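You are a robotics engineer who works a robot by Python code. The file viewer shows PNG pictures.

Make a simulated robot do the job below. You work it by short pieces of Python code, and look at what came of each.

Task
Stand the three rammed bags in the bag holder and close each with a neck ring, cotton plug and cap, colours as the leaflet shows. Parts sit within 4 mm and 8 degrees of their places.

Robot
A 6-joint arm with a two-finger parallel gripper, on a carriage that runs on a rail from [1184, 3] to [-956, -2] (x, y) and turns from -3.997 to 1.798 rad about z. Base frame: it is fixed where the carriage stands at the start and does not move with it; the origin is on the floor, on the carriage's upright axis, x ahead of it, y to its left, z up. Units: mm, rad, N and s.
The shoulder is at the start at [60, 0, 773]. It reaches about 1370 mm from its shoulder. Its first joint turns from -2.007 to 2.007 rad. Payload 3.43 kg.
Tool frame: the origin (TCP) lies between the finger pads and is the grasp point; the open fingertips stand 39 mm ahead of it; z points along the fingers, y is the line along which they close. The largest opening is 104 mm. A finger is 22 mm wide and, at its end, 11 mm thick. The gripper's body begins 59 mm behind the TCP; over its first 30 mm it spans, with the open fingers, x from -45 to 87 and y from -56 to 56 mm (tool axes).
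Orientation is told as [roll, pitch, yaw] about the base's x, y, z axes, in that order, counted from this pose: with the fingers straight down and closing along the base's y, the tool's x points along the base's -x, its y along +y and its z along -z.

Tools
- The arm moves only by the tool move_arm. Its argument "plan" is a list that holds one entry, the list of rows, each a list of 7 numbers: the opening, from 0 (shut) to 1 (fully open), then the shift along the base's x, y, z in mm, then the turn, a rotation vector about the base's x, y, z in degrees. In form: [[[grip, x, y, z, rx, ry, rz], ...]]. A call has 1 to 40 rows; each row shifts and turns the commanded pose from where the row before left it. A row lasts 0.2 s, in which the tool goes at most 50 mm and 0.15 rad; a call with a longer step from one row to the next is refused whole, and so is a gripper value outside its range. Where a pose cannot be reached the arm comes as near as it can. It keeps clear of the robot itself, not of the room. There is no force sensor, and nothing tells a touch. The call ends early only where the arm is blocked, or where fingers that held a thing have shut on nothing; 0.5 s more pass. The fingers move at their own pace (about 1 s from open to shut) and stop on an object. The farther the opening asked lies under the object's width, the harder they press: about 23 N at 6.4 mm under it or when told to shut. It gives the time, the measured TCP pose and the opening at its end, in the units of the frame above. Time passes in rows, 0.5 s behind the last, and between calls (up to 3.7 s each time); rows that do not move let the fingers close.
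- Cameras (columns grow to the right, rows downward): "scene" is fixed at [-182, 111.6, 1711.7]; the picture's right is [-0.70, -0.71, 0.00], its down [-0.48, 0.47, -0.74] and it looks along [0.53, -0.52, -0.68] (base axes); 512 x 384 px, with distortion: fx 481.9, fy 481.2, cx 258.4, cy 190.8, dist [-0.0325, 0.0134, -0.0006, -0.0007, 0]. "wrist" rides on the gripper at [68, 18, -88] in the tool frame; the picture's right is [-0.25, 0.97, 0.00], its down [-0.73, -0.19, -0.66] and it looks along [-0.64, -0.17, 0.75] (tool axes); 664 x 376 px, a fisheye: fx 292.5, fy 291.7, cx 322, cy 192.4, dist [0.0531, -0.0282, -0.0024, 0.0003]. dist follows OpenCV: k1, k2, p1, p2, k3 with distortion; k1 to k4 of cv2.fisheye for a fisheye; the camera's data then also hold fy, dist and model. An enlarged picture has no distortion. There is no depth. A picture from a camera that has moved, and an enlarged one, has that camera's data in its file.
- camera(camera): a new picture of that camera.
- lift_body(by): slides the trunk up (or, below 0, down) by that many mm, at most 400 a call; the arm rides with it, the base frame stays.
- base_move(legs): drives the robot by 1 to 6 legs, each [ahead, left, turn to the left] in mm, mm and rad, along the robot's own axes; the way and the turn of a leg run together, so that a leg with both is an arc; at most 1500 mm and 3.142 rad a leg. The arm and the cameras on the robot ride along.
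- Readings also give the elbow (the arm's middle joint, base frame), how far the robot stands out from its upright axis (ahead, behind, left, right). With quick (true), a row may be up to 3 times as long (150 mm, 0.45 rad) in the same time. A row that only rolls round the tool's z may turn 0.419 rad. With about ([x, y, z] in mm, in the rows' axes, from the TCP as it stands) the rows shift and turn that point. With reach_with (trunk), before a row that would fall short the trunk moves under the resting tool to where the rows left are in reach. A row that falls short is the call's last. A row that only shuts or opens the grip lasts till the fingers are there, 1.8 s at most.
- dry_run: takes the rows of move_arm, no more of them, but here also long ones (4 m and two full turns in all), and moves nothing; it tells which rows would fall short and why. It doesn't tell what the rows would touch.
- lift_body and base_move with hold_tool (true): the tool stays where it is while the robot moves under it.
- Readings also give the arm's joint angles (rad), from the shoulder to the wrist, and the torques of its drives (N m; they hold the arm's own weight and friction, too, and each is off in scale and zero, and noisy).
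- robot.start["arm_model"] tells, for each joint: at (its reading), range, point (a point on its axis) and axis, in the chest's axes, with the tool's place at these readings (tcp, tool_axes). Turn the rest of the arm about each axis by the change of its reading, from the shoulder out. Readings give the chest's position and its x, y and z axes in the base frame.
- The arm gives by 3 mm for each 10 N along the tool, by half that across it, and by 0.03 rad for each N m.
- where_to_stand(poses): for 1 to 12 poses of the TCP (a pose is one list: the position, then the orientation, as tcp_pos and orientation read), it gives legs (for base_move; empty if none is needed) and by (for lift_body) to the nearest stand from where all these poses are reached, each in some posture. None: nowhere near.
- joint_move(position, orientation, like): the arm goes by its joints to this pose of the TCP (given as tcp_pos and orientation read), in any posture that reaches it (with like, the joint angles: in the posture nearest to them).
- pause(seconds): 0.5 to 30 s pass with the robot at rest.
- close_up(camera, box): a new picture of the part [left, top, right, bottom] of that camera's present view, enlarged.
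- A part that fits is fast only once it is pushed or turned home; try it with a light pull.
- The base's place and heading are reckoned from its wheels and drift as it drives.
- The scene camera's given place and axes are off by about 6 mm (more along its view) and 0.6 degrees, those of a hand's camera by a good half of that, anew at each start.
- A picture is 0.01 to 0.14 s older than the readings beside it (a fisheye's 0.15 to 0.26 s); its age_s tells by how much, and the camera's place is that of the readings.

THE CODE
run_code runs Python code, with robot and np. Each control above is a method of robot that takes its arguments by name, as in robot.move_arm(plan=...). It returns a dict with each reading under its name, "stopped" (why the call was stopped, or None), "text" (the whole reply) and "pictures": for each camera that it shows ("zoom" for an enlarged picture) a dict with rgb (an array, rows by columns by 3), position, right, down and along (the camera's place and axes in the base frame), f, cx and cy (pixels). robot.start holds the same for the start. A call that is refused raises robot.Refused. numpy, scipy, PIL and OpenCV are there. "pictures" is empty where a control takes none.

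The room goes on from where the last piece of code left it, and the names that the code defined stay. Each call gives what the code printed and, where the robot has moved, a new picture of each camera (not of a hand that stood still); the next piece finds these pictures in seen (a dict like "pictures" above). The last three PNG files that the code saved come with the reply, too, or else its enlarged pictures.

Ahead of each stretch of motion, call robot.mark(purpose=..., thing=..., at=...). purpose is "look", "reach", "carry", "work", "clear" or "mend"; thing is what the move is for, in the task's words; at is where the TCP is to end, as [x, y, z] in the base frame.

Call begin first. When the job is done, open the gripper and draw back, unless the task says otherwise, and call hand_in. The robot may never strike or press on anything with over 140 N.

Request:
begin()

```text
The code runs in /workdir/runs/start0.
clock: 0.0
tcp_pos: [986.9, 53.5, 1145.7]
orientation: [0.001, 0.001, 0.001]
gripper_width: 104.0
joint angles: [-0.056, 0.689, 0.0, 0.798, 0.0, 1.656, 0.056]
joint torques: [-0.71, -65.18, 8.98, -22.29, 0.56, -0.59, 0.06]
elbow: [532.3, 25.5, 1275.8]
trunk travel left (down, up): [-388.0, 602.0]
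robot x, y, heading: [-0.8, 0.2, 0.007]
stands out: [1414.0, 1187.0, 446.0, 247.0]
chest position: [0.5, -0.5, 772.2]
chest axes: [[1.0, 0.0, 0.0], [0.0, 1.0, 0.0], [0.0, 0.0, 1.0]]
at 0 s; pictures: scene, wrist
```

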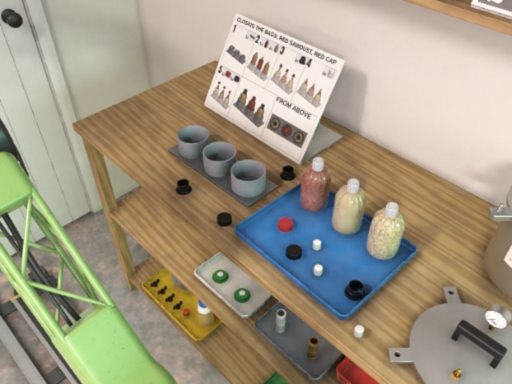

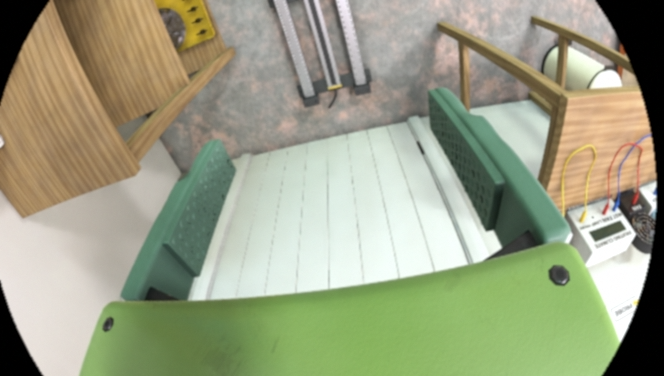

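```python
from PIL import Image
print(robot.start.keys())
print(robot.start['text'])
print(robot.start['arm_model'])
for k,v in robot.start['pictures'].items():
    print(k,{a:b for a,b in v.items() if a!='rgb'})
r=robot.close_up(camera='scene',box=[195,5,355,170])
print(r['text'])
z=r['pictures']['zoom']; print({a:b for a,b in z.items() if a!='rgb'}, z['rgb'].shape)
Image.fromarray(z['rgb']).save('a.png')
r=robot.close_up(camera='scene',box=[160,110,310,235]); Image.fromarray(r['pictures']['zoom']['rgb']).save('b.png')
r=robot.close_up(camera='scene',box=[225,145,425,345]); Image.fromarray(r['pictures']['zoom']['rgb']).save('c.png')
```

```text
dict_keys(['stopped', 'text', 'clock', 'tcp_pos', 'orientation', 'gripper_width', 'joint angles', 'joint torques', 'elbow', 'trunk travel left (down, up)', 'robot x, y, heading', 'stands out', 'chest position', 'chest axes', 'pictures', 'arm_model'])
clock: 0.0
tcp_pos: [986.9, 53.5, 1145.7]
orientation: [0.001, 0.001, 0.001]
gripper_width: 104.0
joint angles: [-0.056, 0.689, 0.0, 0.798, 0.0, 1.656, 0.056]
joint torques: [-0.71, -65.18, 8.98, -22.29, 0.56, -0.59, 0.06]
elbow: [532.3, 25.5, 1275.8]
trunk travel left (down, up): [-388.0, 602.0]
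robot x, y, heading: [-0.8, 0.2, 0.007]
stands out: [1414.0, 1187.0, 446.0, 247.0]
chest position: [0.5, -0.5, 772.2]
chest axes: [[1.0, 0.0, 0.0], [0.0, 1.0, 0.0], [0.0, 0.0, 1.0]]
{'at': [-0.0562, 0.68888, 0.0, 0.79674, 0.0, 1.65597, 0.0562], 'range': [[-1.95477, 1.95477], [-0.31416, 2.70526], [0.0, 0.0], [0.03491, 2.56563], [-2.86234, 2.86234], [-2.00713, 2.00713], [-3.00197, 3.00197]], 'point': [[60.0, 0.0, -100.0], [60.0, 0.0, 0.0], [191.4, 7.4, 159.8], [533.7, 26.7, 503.2], [676.1, 34.7, 562.0], [987.3, 52.2, 588.6], [987.3, 52.2, 518.6]], 'axis': [[0.0, 0.0, -1.0], [-0.0562, 0.9984, 0.0], [0.0, 0.0, 0.0], [-0.0562, 0.9984, 0.0], [0.9948, 0.056, 0.0851], [-0.0562, 0.9984, 0.0], [0.0, 0.0, -1.0]], 'slides': [False, False, False, False, False, False, False], 'tcp': [987.3, 52.2, 374.1], 'tool_axes': [[-1.0, 0.0, 0.0], [0.0, 1.0, 0.0], [0.0, 0.0, -1.0]]}
scene {'position': array([-182. ,  111.6, 1711.7]), 'right': array([-0.7011, -0.713 ,  0.    ]), 'down': array([-0.4824,  0.4743, -0.7364]), 'along': array([ 0.5251, -0.5163, -0.6765]), 'f': 481.9, 'cx': 258.4, 'cy': 190.8, 'fy': 481.2, 'dist': array([-0.0325,  0.0134, -0.0006, -0.0007,  0.    ]), 'model': 'radial', 'age_s': 0.076}
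wrist {'position': array([ 918.3,   69.6, 1233.9]), 'right': array([2.540e-01, 9.672e-01, 1.000e-04]), 'down': array([ 0.7295, -0.1915,  0.6567]), 'along': array([ 0.6351, -0.1667, -0.7542]), 'f': 292.5, 'cx': 322.0, 'cy': 192.4, 'fy': 291.7, 'dist': array([ 0.0531, -0.0282, -0.0024,  0.0003]), 'model': 'fisheye', 'age_s': 0.238}
2.31 times; it has an f, cx and cy of its own
{'position': array([-182. ,  111.6, 1711.7]), 'right': array([-0.7011, -0.713 ,  0.    ]), 'down': array([-0.4824,  0.4743, -0.7364]), 'along': array([ 0.5251, -0.5163, -0.6765]), 'f': 1113.1, 'cx': 217.1, 'cy': 432.0, 'age_s': 0.076} (384, 512, 3)
at 0 s; pictures: a.png, b.png, c.png
```

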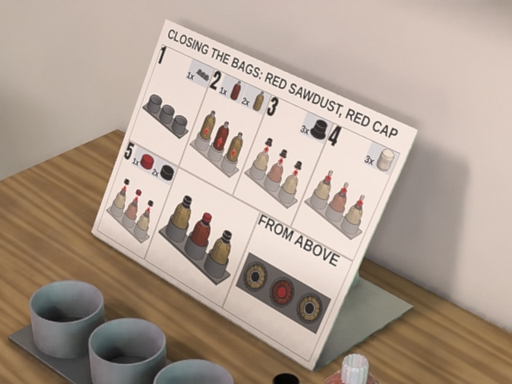

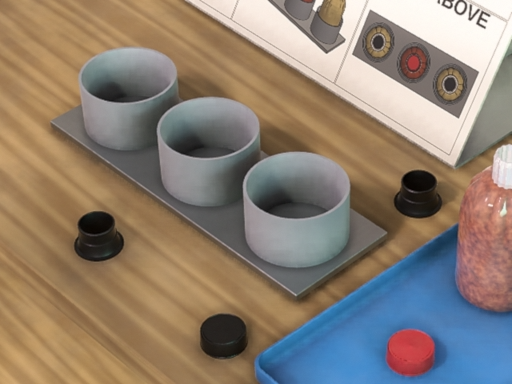

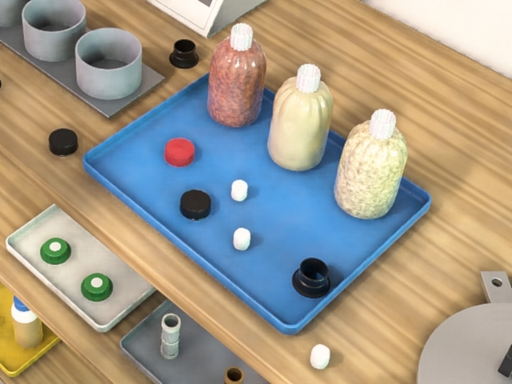

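```python
import cv2
def zoom(box,name=None,cam='scene',up=2):
    r=robot.close_up(camera=cam,box=box); z=r['pictures']['zoom']
    if name:
        im=Image.fromarray(z['rgb']); im=im.resize((im.width*up,im.height*up),Image.BICUBIC); im.save(name)
    return z
zoom([212,20,297,84],'a.png')
zoom([262,45,347,109],'b.png')
zoom([200,65,310,148],'c.png')
```

```text
at 0 s; pictures: a.png, b.png, c.png
```

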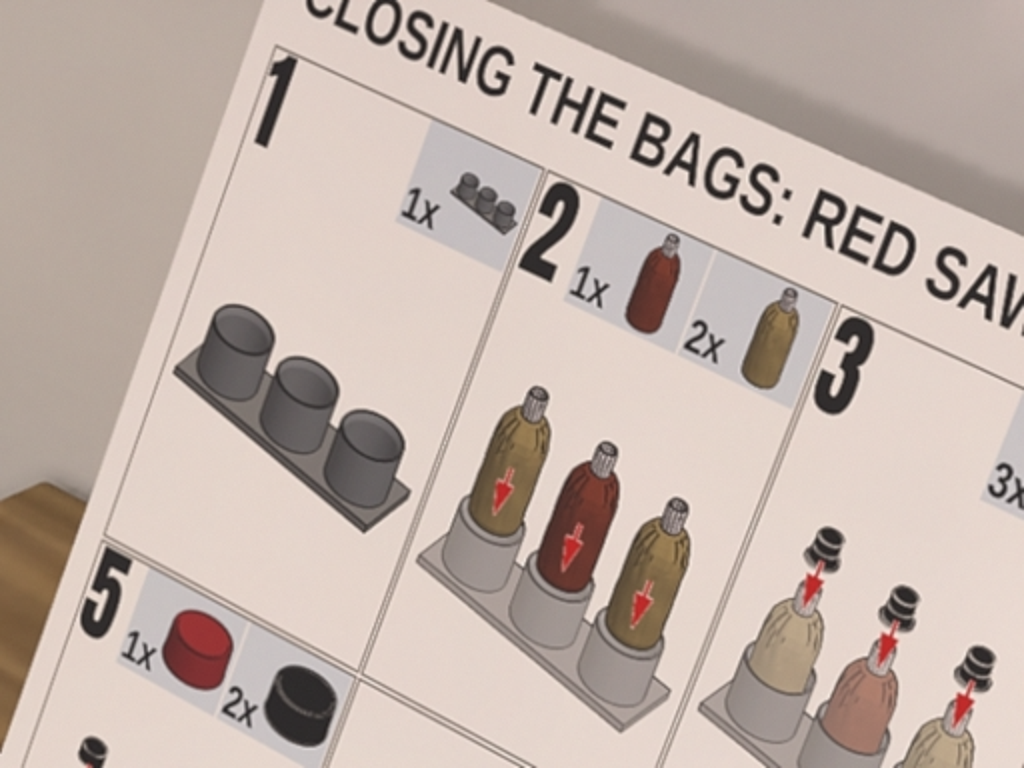

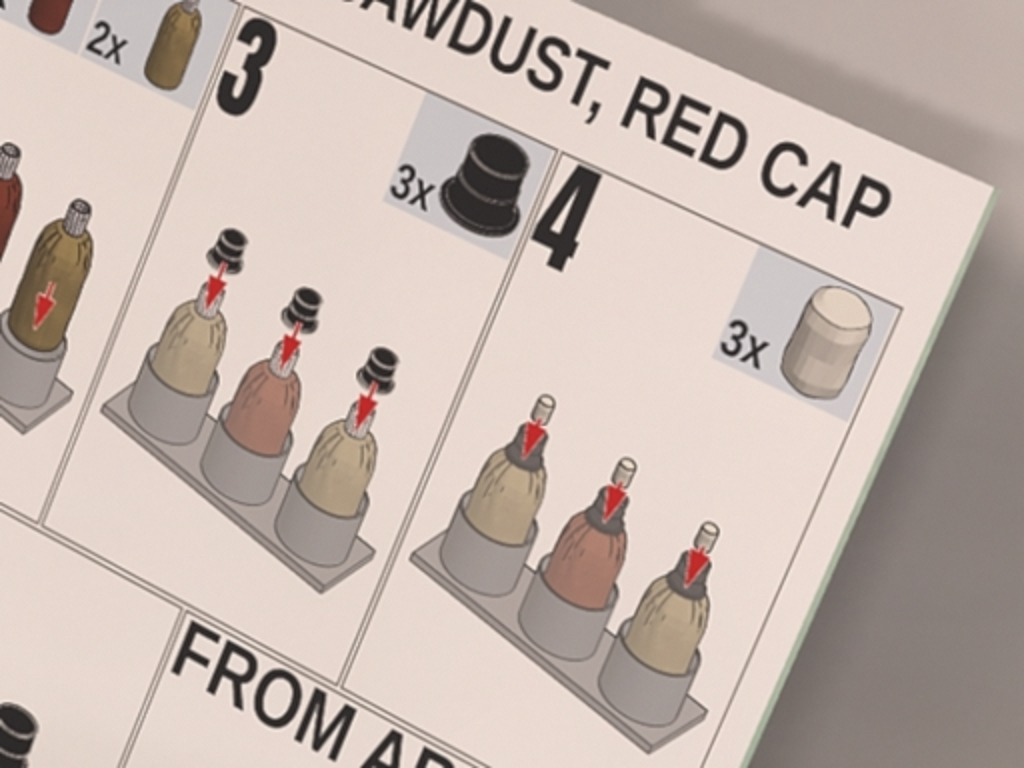

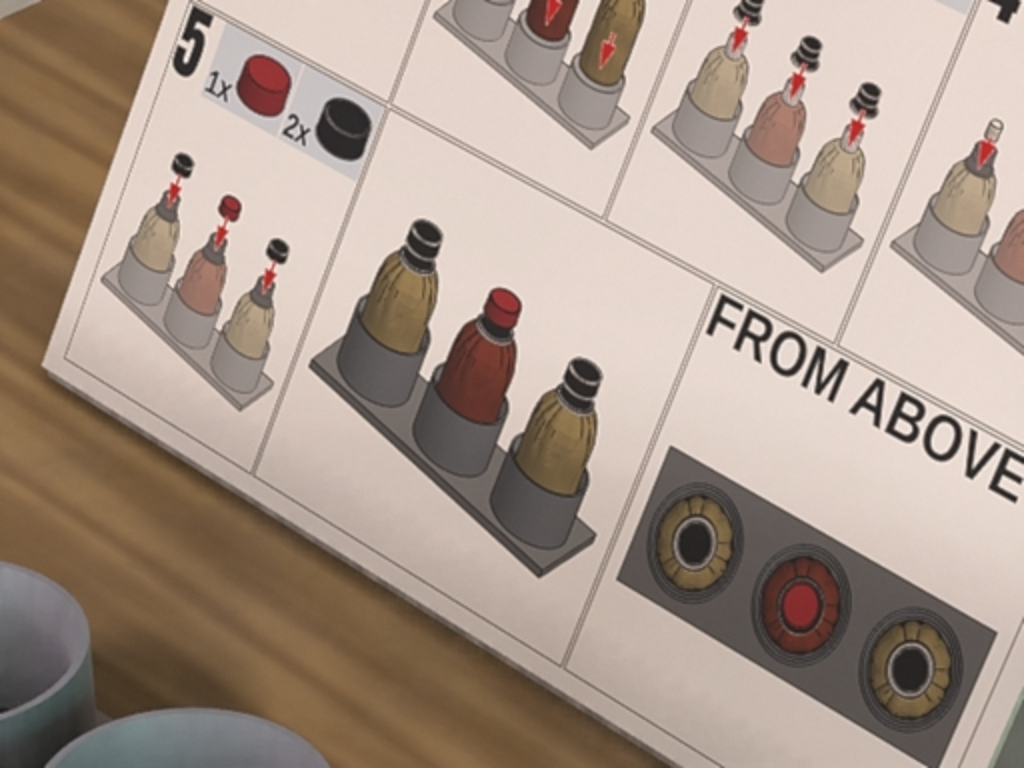

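```python
Z={}
Z['bags']=zoom([290,150,420,265],'a.png')
Z['hold']=zoom([165,118,283,210],'b.png')
Z['tray']=zoom([270,210,380,345],'c.png')
for k,z in Z.items(): print(k,z['f'],z['cx'],z['cy'])
```

```text
bags 1599.0 -66.1 136.1
hold 2007.0 399.4 303.8
tray 1359.5 66.9 -54.3
at 0 s; pictures: a.png, b.png, c.png
```

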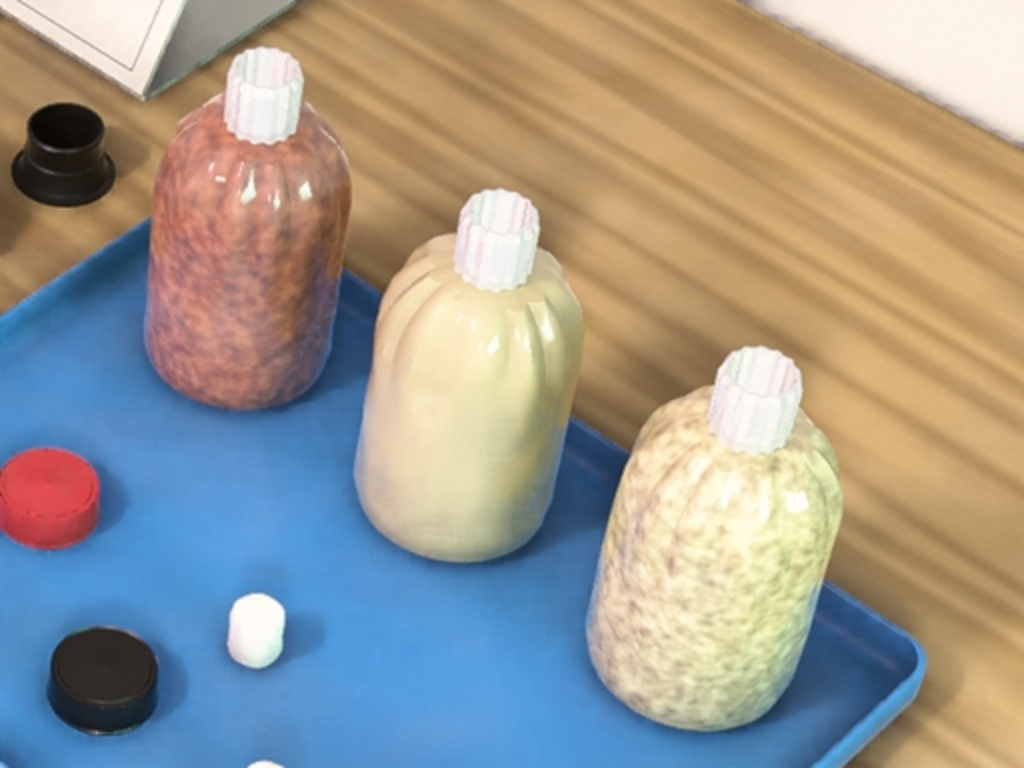

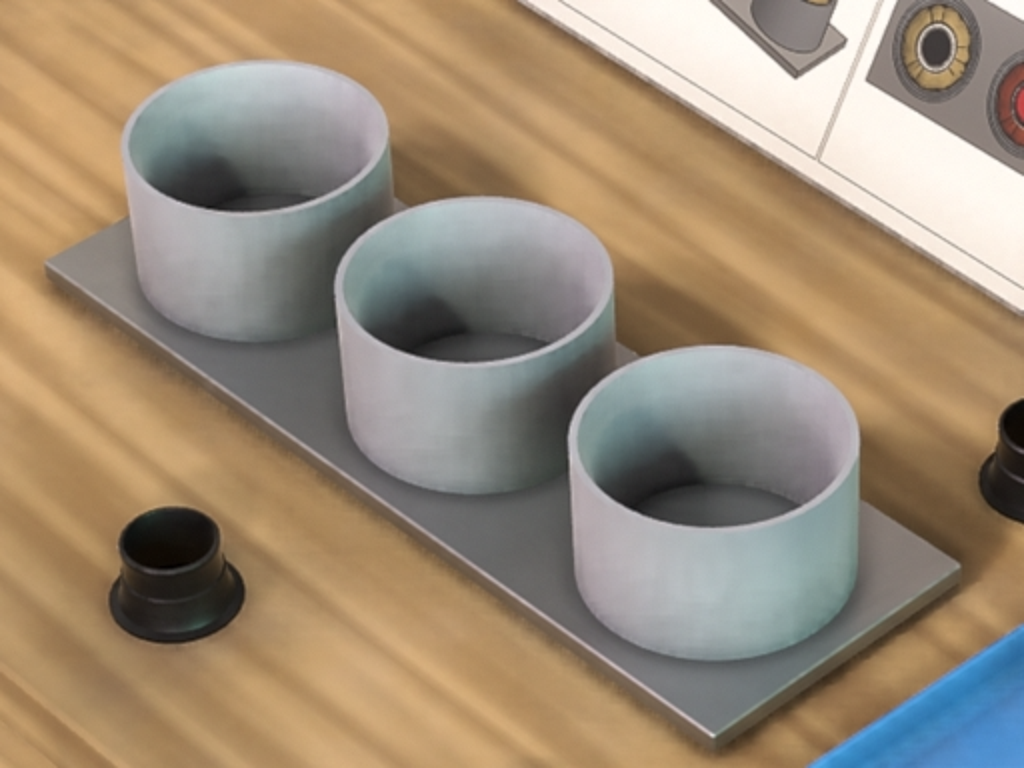

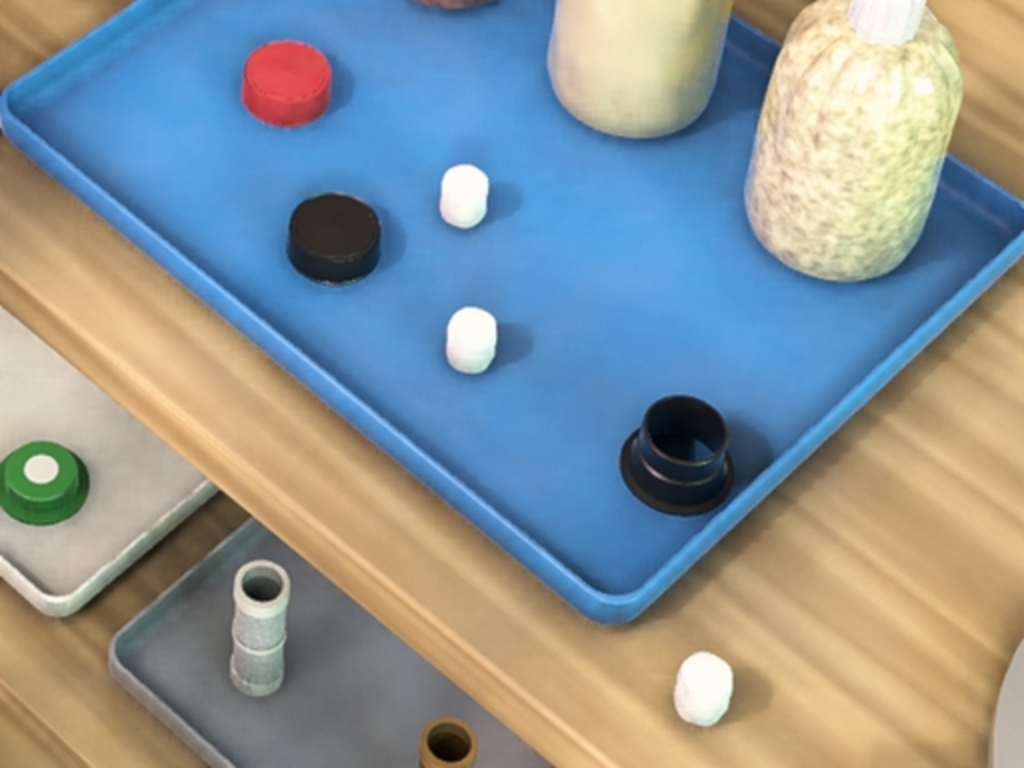

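```python
def ray(p,u,v):
    u=np.atleast_1d(np.array(u,float)); v=np.atleast_1d(np.array(v,float))
    K=np.array([[p['f'],0,p['cx']],[0,p.get('fy',p['f']),p['cy']],[0,0,1.]])
    pts=np.stack([u,v],-1).reshape(-1,1,2)
    m=p.get('model')
    if m=='fisheye': n=cv2.fisheye.undistortPoints(pts,K,np.array(p['dist'],float)).reshape(-1,2)
    elif m=='radial': n=cv2.undistortPoints(pts,K,np.array(p['dist'],float)).reshape(-1,2)
    else: n=np.stack([(u-K[0,2])/K[0,0],(v-K[1,2])/K[1,1]],-1)
    d=n[:,:1]*p['right']+n[:,1:]*p['down']+p['along']
    d/=np.linalg.norm(d,axis=1,keepdims=True)
    return d if len(d)>1 else d[0]
def proj(p,X):
    X=np.atleast_2d(np.array(X,float))-p['position']
    c=np.stack([X@p['right'],X@p['down'],X@p['along']],-1)
    m=p.get('model'); fx=p['f']; fy=p.get('fy',fx)
    if m=='fisheye':
        r=np.hypot(c[:,0],c[:,1]); th=np.arctan2(r,c[:,2]); k=p['dist']
        td=th*(1+k[0]*th**2+k[1]*th**4+k[2]*th**6+k[3]*th**8)
        x=c[:,0]/np.maximum(r,1e-9)*td; y=c[:,1]/np.maximum(r,1e-9)*td
    else:
        x=c[:,0]/c[:,2]; y=c[:,1]/c[:,2]
        if m=='radial':
            k1,k2,p1,p2,k3=p['dist']; r2=x*x+y*y; s=1+k1*r2+k2*r2**2+k3*r2**3
            x,y=x*s+2*p1*x*y+p2*(r2+2*x*x), y*s+p1*(r2+2*y*y)+2*p2*x*y
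    return np.stack([fx*x+p['cx'],fy*y+p['cy']],-1)
def onz(p,u,v,z):
    d=ray(p,u,v); o=p['position']
    t=(z-o[2])/d[...,2]
    return o+d*np.array(t)[...,None]
def tri(obs):
    A=np.zeros((3,3)); b=np.zeros(3)
    for p,u,v in obs:
        d=ray(p,u,v); M=np.eye(3)-np.outer(d,d); A+=M; b+=M@p['position']
    X=np.linalg.solve(A,b)
    res=[np.linalg.norm(np.cross(X-p['position'],ray(p,u,v))) for p,u,v in obs]
    return X,res
np.set_printoptions(precision=2,suppress=True)
Z['c1']=zoom([55,100,140,164],'a.png')
Z['c2']=zoom([0,30,250,230],'b.png',cam='wrist')
Z['c3']=zoom([90,230,190,305],'c.png')
print(Z['c2']['rgb'].shape,{a:b for a,b in Z['c2'].items() if a!='rgb'})
```

```text
(664, 664, 3) {'position': array([ 918.3,   69.6, 1233.9]), 'right': array([0.25, 0.97, 0.  ]), 'down': array([ 0.73, -0.19,  0.66]), 'along': array([ 0.64, -0.17, -0.75]), 'f': 280.7, 'cx': 601.8, 'cy': 601.8, 'age_s': 0.238}
at 0 s; pictures: a.png, b.png, c.png
```

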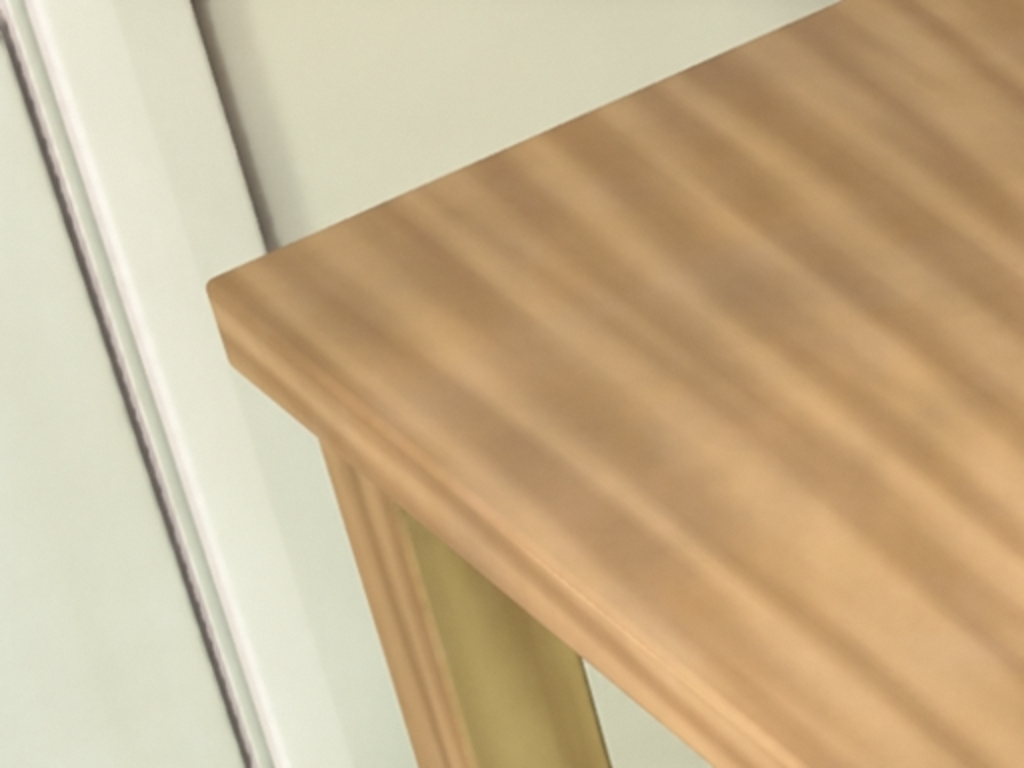

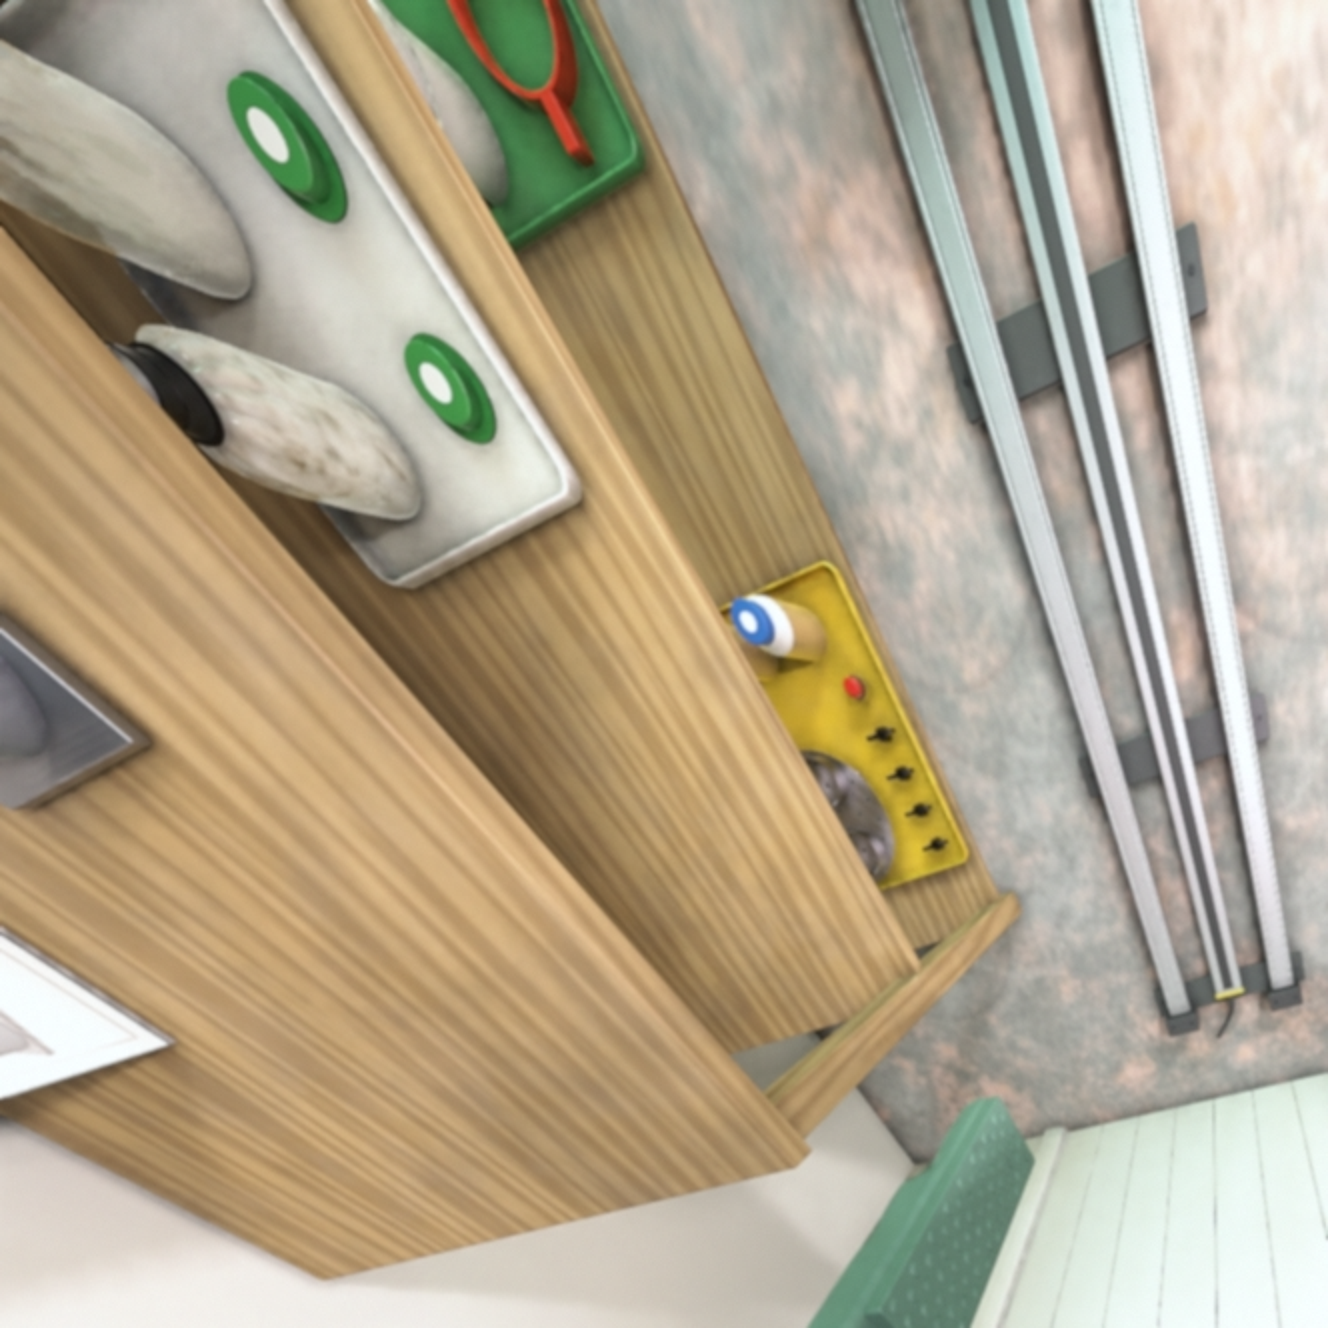

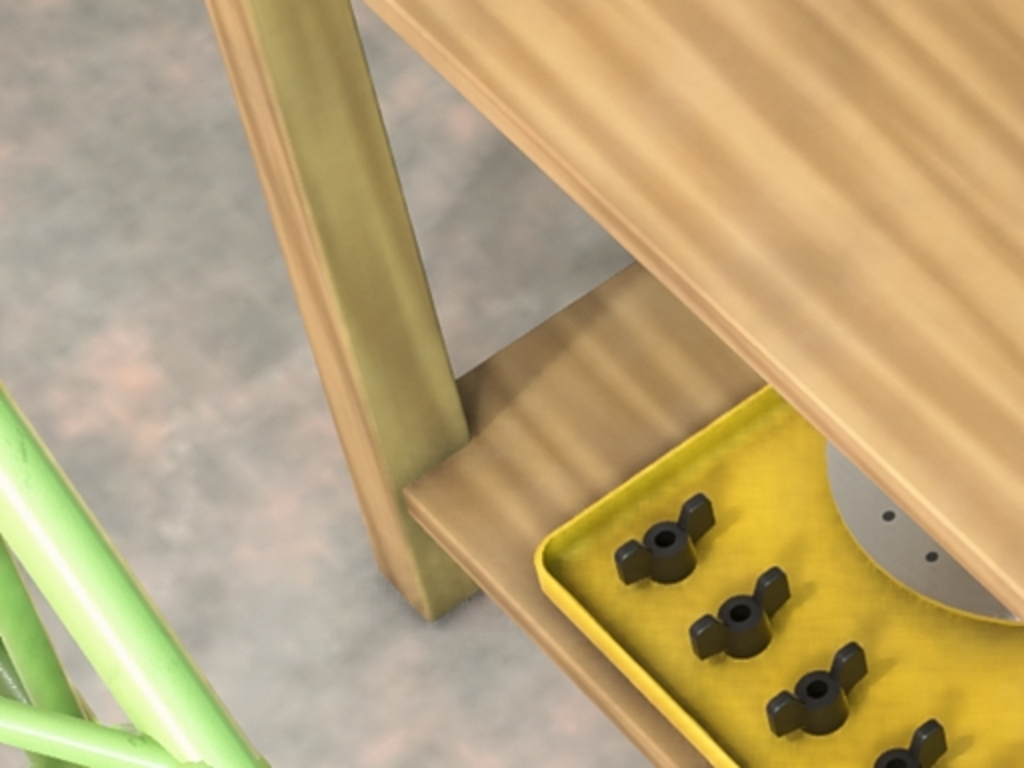

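```python
def U(k,u,v,up=2): return (Z[k],(u+.5)/up-.5,(v+.5)/up-.5)
print(tri([U('c1',207,284),U('c2',797,1166)]))
print(tri([U('hold',46,263),U('c2',140,741)]))
print(onz(*U('c3',430,620),0), onz(*U('c3',380,570),0))
print(tri([U('c3',665,538),U('c2',930,846)]))
S=robot.start['pictures']['scene']
print(tri([(S,221,275),U('c2',435,382)]), tri([(S,242,294),U('c2',267,135)]))
```

```text
(array([1113.02, -344.97,  850.47]), [np.float64(2.9903753044333508), np.float64(2.9903753044335026)])
(array([ 787.73, -474.59,  855.82]), [np.float64(4.1409299290026915), np.float64(4.140929929002701)])
[1074.68 -362.17    0.  ] [1111.38 -361.43    0.  ]
(array([ 961.79, -422.95,  110.85]), [np.float64(2.0065143571727924), np.float64(2.006514357172979)])
(array([ 574.69, -464.88,  479.21]), [np.float64(1.4557137048904898), np.float64(1.455713704890492)]) (array([ 475.09, -463.73,  479.7 ]), [np.float64(0.41129923793288586), np.float64(0.4112992379328686)])
at 0 s; pictures: none, as the robot has not moved
```

```python
T=850
def zc(u,v,w=85): return [u-w/2,v-w*3/8,u+w/2,v+w*3/8]
for k,(u,v) in dict(bR=(315,185),b1=(349,207),b2=(386,231)).items():
    Z[k]=zoom(zc(u,v,88),{'bR':'a.png','b1':'b.png','b2':'c.png'}[k])
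for k,(u,v) in dict(r1=(184,188),r2=(288,175),r3=(355,292),cR=(286,226),c1=(294,254),c2=(224,221),p1=(317,247),p2=(318,272),p3=(359,334),h1=(194,150),h2=(219,166),h3=(248,186),bR=(314,200),b1=(346,223),b2=(383,247)).items():
    print(k,onz(S,u,v,T))
for uv in [(205,105),(300,164),(343,136),(236,230),(343,320),(416,251),(73,124),(217,61),(420,384)]: print(uv,onz(S,*uv,T))
```

```text
r1 [ 633.51 -412.59  850.  ]
r2 [ 475.67 -648.86  850.  ]
r3 [ 110.37 -468.08  850.  ]
cR [ 348.45 -504.77  850.  ]
c1 [ 274.65 -452.98  850.  ]
c2 [ 467.64 -407.78  850.  ]
p1 [ 251.11 -507.2   850.  ]
p2 [ 201.68 -452.61  850.  ]
p3 [  42.56 -391.98  850.  ]
h1 [ 743.84 -535.63  850.  ]
h2 [ 637.52 -539.45  850.  ]
h3 [ 519.87 -539.54  850.  ]
bR [ 360.68 -624.01  850.  ]
b1 [ 251.42 -617.69  850.  ]
b2 [ 141.86 -617.78  850.  ]
(205, 105) [ 907.12 -713.42  850.  ]
(300, 164) [ 484.37 -707.83  850.  ]
(343, 136) [ 482.34 -900.23  850.  ]
(236, 230) [ 424.49 -408.45  850.  ]
(343, 320) [  85.32 -394.71  850.  ]
(416, 251) [  80.26 -662.54  850.  ]
(73, 124) [1114.01 -349.28  850.  ]
(217, 61) [1109.77 -940.78  850.  ]
(420, 384) [-100.51 -388.18  850.  ]
at 0 s; pictures: a.png, b.png, c.png
```

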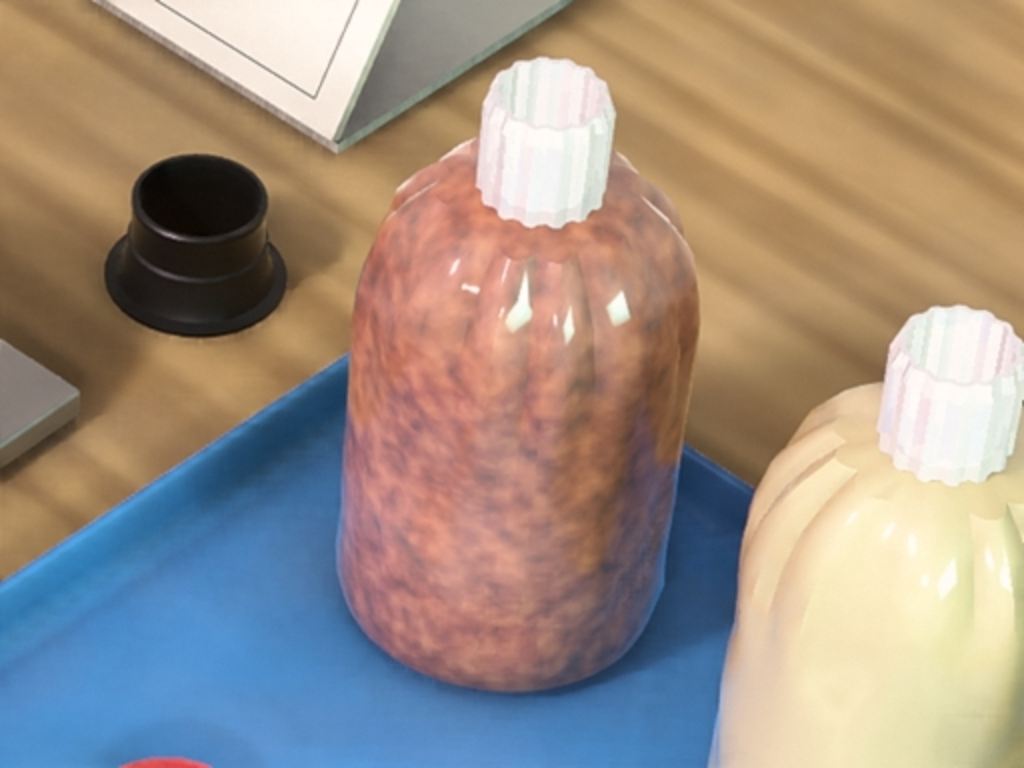

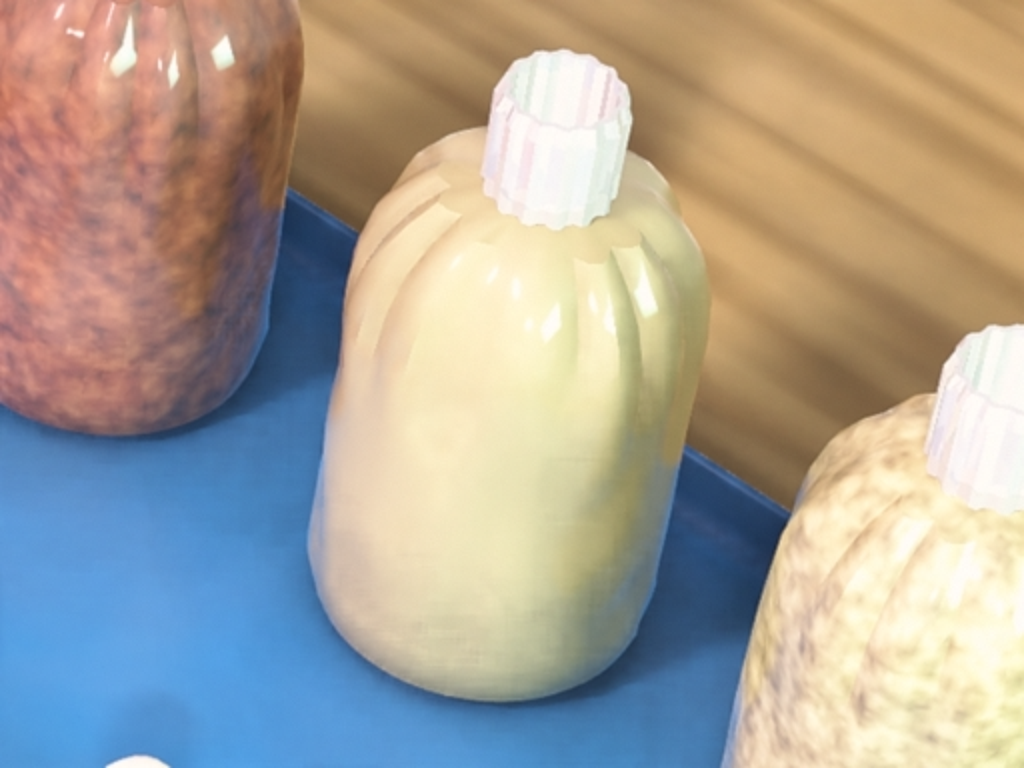

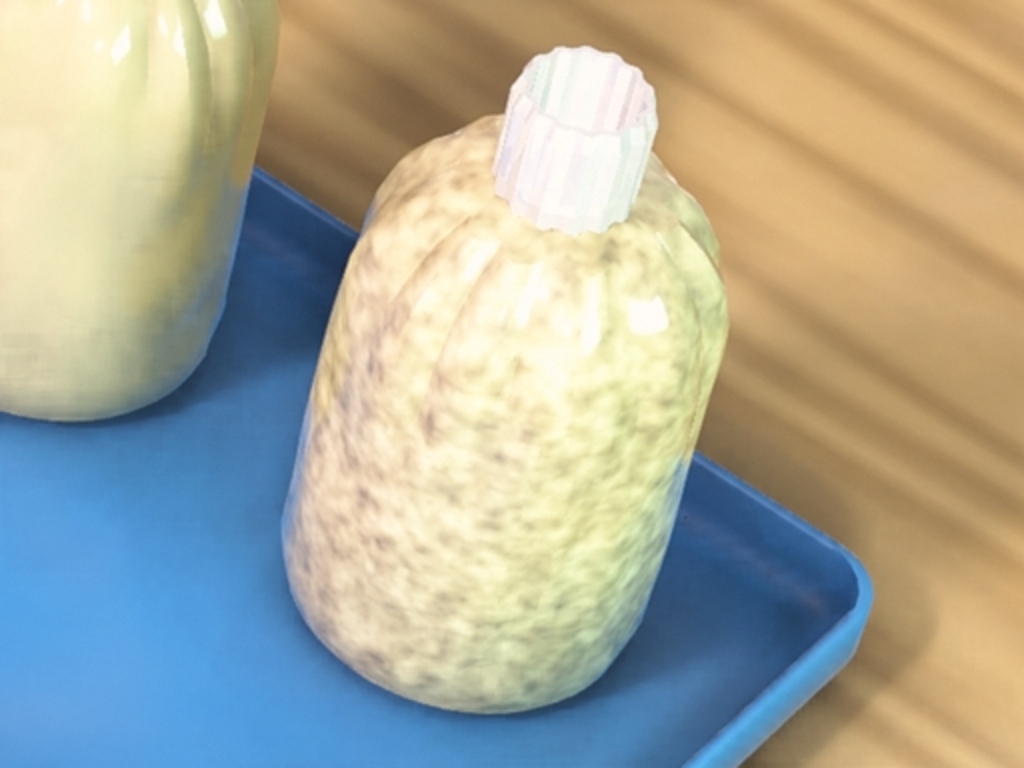

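```python
Z['r1']=zoom(zc(204,203),'a.png')
Z['cp']=zoom(zc(303,248),'b.png')
Z['r3']=zoom(zc(350,308),'c.png')
```

```text
at 0 s; pictures: a.png, b.png, c.png
```

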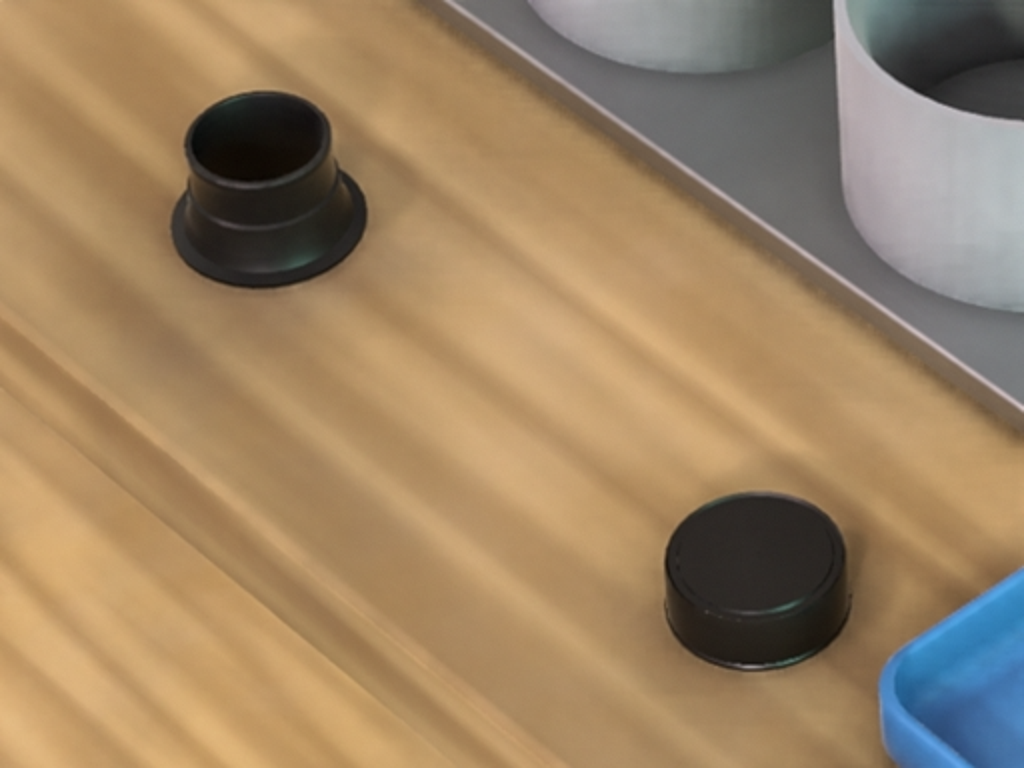

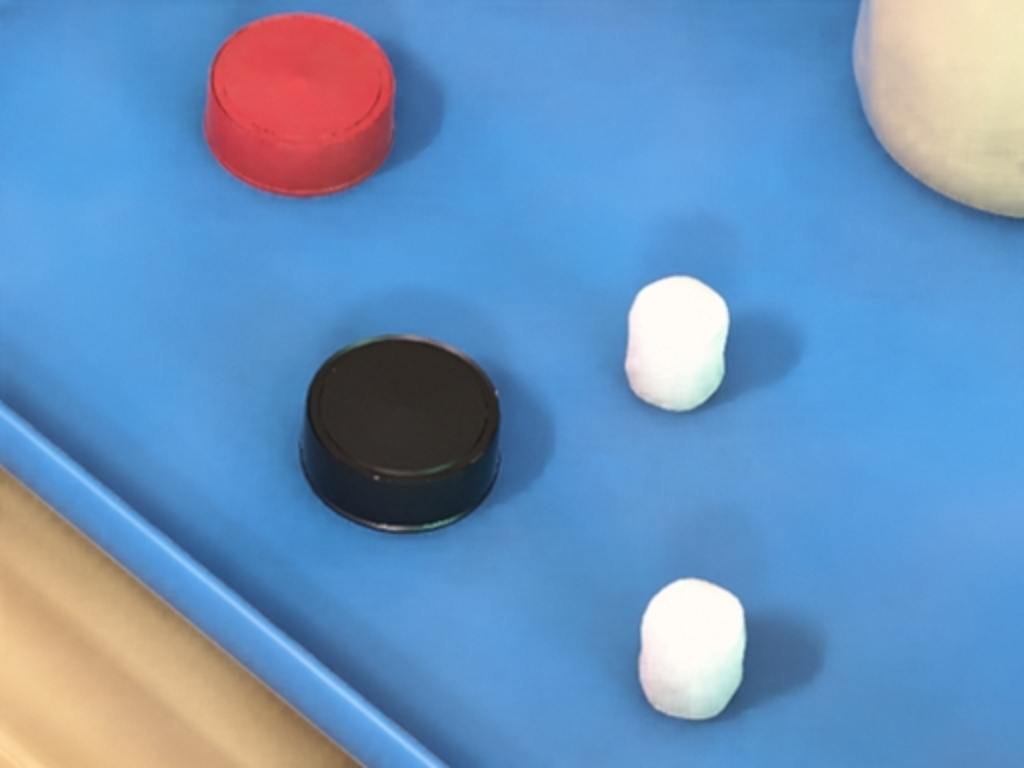

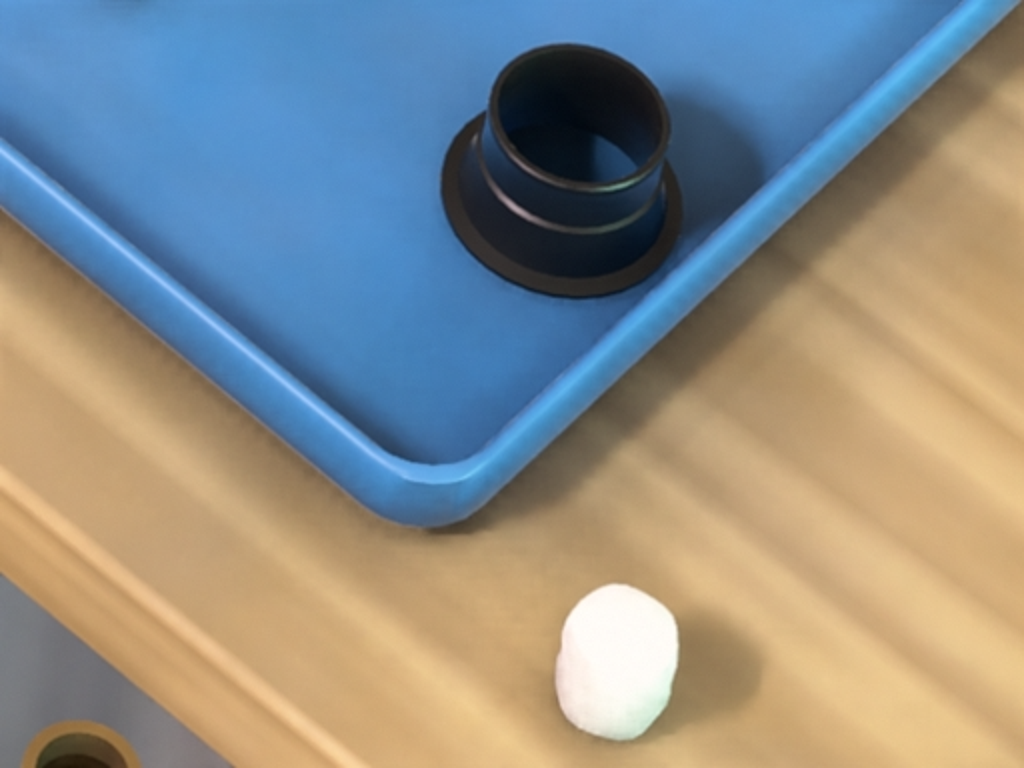

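```python
from scipy.optimize import least_squares
def fitrev(k,circs,z0,x0):
    # circs: list of point lists; first at height z0; common axis
    def res(q):
        out=[]
        for i,pts in enumerate(circs):
            z=z0 if i==0 else q[2+len(circs)+i-1]
            for u,v in pts:
                P=onz(*U(k,u,v),z); out.append(np.hypot(*(P[:2]-q[:2]))-q[2+i])
        return out
    q=np.r_[x0,[20]*len(circs),[z0+30]*(len(circs)-1)]
    s=least_squares(res,q); n=len(circs)
    print(k,'xy',s.x[:2],'dia',2*s.x[2:2+n],'h',s.x[2+n:]-z0,'rms',np.std(s.fun).round(2)); return s.x
fitrev('r3',[[(441,185),(470,255),(575,296),(650,272),(683,210)],[(488,105),(565,43),(671,130),(595,192),(520,163),(640,72)],[(480,160),(520,212),(585,232),(640,218),(666,185)]],853,[110,-468])
fitrev('r1',[[(171,222),(200,270),(265,288),(335,265),(367,212)],[(185,143),(260,91),(332,135),(255,190)]],850,[633,-412])
fitrev('r1',[[(665,605),(700,655),(755,671),(820,652),(851,600)],[(666,555),(757,492),(847,555),(757,617)]],850,[467,-407])
fitrev('cp',[[(300,455),(330,508),(400,533),(470,512),(501,460)],[(307,403),(398,335),(500,412),(408,481)]],853,[274,-452])
fitrev('cp',[[(204,125),(235,177),(302,197),(365,178),(396,128)],[(209,78),(300,13),(395,80),(305,146)]],853,[348,-504])
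fitrev('hold',[[(574,570),(620,635),(715,660),(810,637),(858,570)],[(568,437),(712,345),(860,437),(715,535),(620,510),(810,510)],[(578,437),(712,351),(851,437),(715,526)]],856,[520,-540])
fitrev('hold',[[(346,415),(390,472),(480,494),(550,482)],[(335,282),(475,196),(614,278),(475,369)],[(343,282),(475,201),(606,278),(475,362)]],856,[637,-540])
fitrev('hold',[[(135,270),(180,325),(260,342),(330,330)],[(122,142),(260,60),(389,133),(255,218)],[(130,142),(260,65),(382,133),(255,211)]],856,[743,-540])
fitrev('bR',[[(338,570),(380,650),(510,692),(620,655),(664,585)],[(481,105),(548,58),(615,105),(590,68),(505,70)],[(477,180),(500,216),(545,227),(585,218),(605,190)]],860,[360,-620])
fitrev('b1',[[(308,550),(360,660),(495,702),(600,673),(655,585)],[(491,97),(560,49),(632,100),(610,65),(515,60)],[(483,178),(505,215),(555,229),(595,218),(618,188)]],860,[250,-620])
fitrev('b2',[[(283,540),(340,663),(485,714),(590,685),(645,605)],[(509,92),(580,46),(657,105),(640,68),(535,57)],[(494,175),(518,215),(570,234),(615,225),(636,193)]],860,[140,-620])
for k,a,b,c,d in [('cp',(627,345),(727,345),(680,276),(677,411)),('cp',(639,650),(746,650),(692,578),(692,720)),('r3',(557,660),(678,665),(620,584),(615,741))]:
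    A=onz(*U(k,*a),865);B=onz(*U(k,*b),865);C=onz(*U(k,*c),865);D=onz(*U(k,*d),865)
    dd=ray(*U(k,*a)); w=np.linalg.norm(A-B)
    print((A+B)/2,(C+D)/2,w,(np.linalg.norm(C-D)-w)*abs(dd[2])/np.hypot(*dd[:2]))
for k,a,b in [('bR',(345,430),(685,440)),('b1',(328,410),(688,440)),('b2',(308,410),(695,460))]:
    A=onz(*U(k,*a),905);B=onz(*U(k,*b),905); print((A+B)/2,np.linalg.norm(A-B))
```

```text
r3 xy [ 109.82 -464.14] dia [43.08 31.83 34.3 ] h [23.82 13.5 ] rms 0.28
r1 xy [ 629.47 -408.75] dia [42.99 32.24] h [23.77] rms 0.27
r1 xy [ 466.28 -408.37] dia [38.22 36.33] h [14.25] rms 0.3
cp xy [ 273.86 -450.72] dia [38.6  36.54] h [13.82] rms 0.13
cp xy [ 346.56 -500.06] dia [38.99 37.27] h [13.8] rms 0.15
hold xy [ 515.91 -537.76] dia [90.72 90.59 84.4 ] h [52.43 52.66] rms 0.31
hold xy [ 627.59 -536.79] dia [91.25 90.87 85.1 ] h [52.33 52.62] rms 0.32
hold xy [ 739.85 -536.3 ] dia [93.01 90.69 84.68] h [51.67 51.95] rms 0.26
bR xy [ 350.71 -610.69] dia [ 70.91  27.36 118.32] h [134.42  58.18] rms 3.84
b1 xy [ 245.15 -608.28] dia [ 72.08  27.36 109.72] h [134.31  57.84] rms 3.88
b2 xy [ 139.29 -605.7 ] dia [  71.41 1571.94   26.09] h [851.7  111.56] rms 0.32
[ 248.33 -501.2   865.  ] [ 248.5  -501.85  865.  ] 19.324207190578633 17.28490249494261
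[ 198.3  -446.76  865.  ] [ 198.64 -447.01  865.  ] 19.668626071744608 16.57050406592451
[  42.55 -387.84  865.  ] [  42.64 -387.98  865.  ] 19.94727710930626 15.10442569380044
[ 348.75 -608.45  905.  ] 72.53969342271952
[ 244.56 -608.15  905.  ] 72.92708613602508
[ 137.61 -603.24  905.  ] 74.10036697609705
at 0 s; pictures: none, as the robot has not moved
```

```python
Z['fl']=zoom([110,125,290,310],'a.png',cam='wrist')
Z['fr']=zoom([400,75,590,265],'b.png',cam='wrist')
Z['sh']=zoom([370,0,512,106],'c.png')
W0=robot.start['pictures']['wrist']
print('door',onz(W0,330,137,0),onz(W0,260,154,0))
for uv in [(410,0),(512,35),(460,17)]:
    d=ray(S,*uv)
    print(uv,[ (S['position']+d*(y-S['position'][1])/d[1]).round() for y in (-700,-800,-960)])
for uv in [(237,14),(345,61)]:
    d=ray(S,*uv)
    print('leaflet top',[ (S['position']+d*(x-S['position'][0])/d[0]).round() for x in (907,484)])
for k in ('fl','fr'): print({a:b for a,b in Z[k].items() if a!='rgb'},Z[k]['rgb'].shape)
```

```text
door [1622.17  -75.09    0.  ] [1625.25 -442.77    0.  ]
(410, 0) [array([ 249., -700., 1379.]), array([ 303., -800., 1338.]), array([ 388., -960., 1272.])]
(512, 35) [array([  57., -700., 1375.]), array([  87., -800., 1334.]), array([ 134., -960., 1268.])]
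(460, 17) [array([ 150., -700., 1377.]), array([ 191., -800., 1336.]), array([ 256., -960., 1270.])]
leaflet top [array([ 907., -867., 1111.]), array([ 484., -487., 1344.])]
leaflet top [array([  907., -1480.,   729.]), array([ 484., -862., 1111.])]
{'position': array([ 918.3,   69.6, 1233.9]), 'right': array([0.25, 0.97, 0.  ]), 'down': array([ 0.73, -0.19,  0.66]), 'along': array([ 0.64, -0.17, -0.75]), 'f': 819.3, 'cx': 753.9, 'cy': 237.0, 'age_s': 0.238} (664, 664, 3)
{'position': array([ 918.3,   69.6, 1233.9]), 'right': array([0.25, 0.97, 0.  ]), 'down': array([ 0.73, -0.19,  0.66]), 'along': array([ 0.64, -0.17, -0.75]), 'f': 610.9, 'cx': -166.6, 'cy': 407.3, 'age_s': 0.238} (664, 664, 3)
at 0 s; pictures: a.png, b.png, c.png
```

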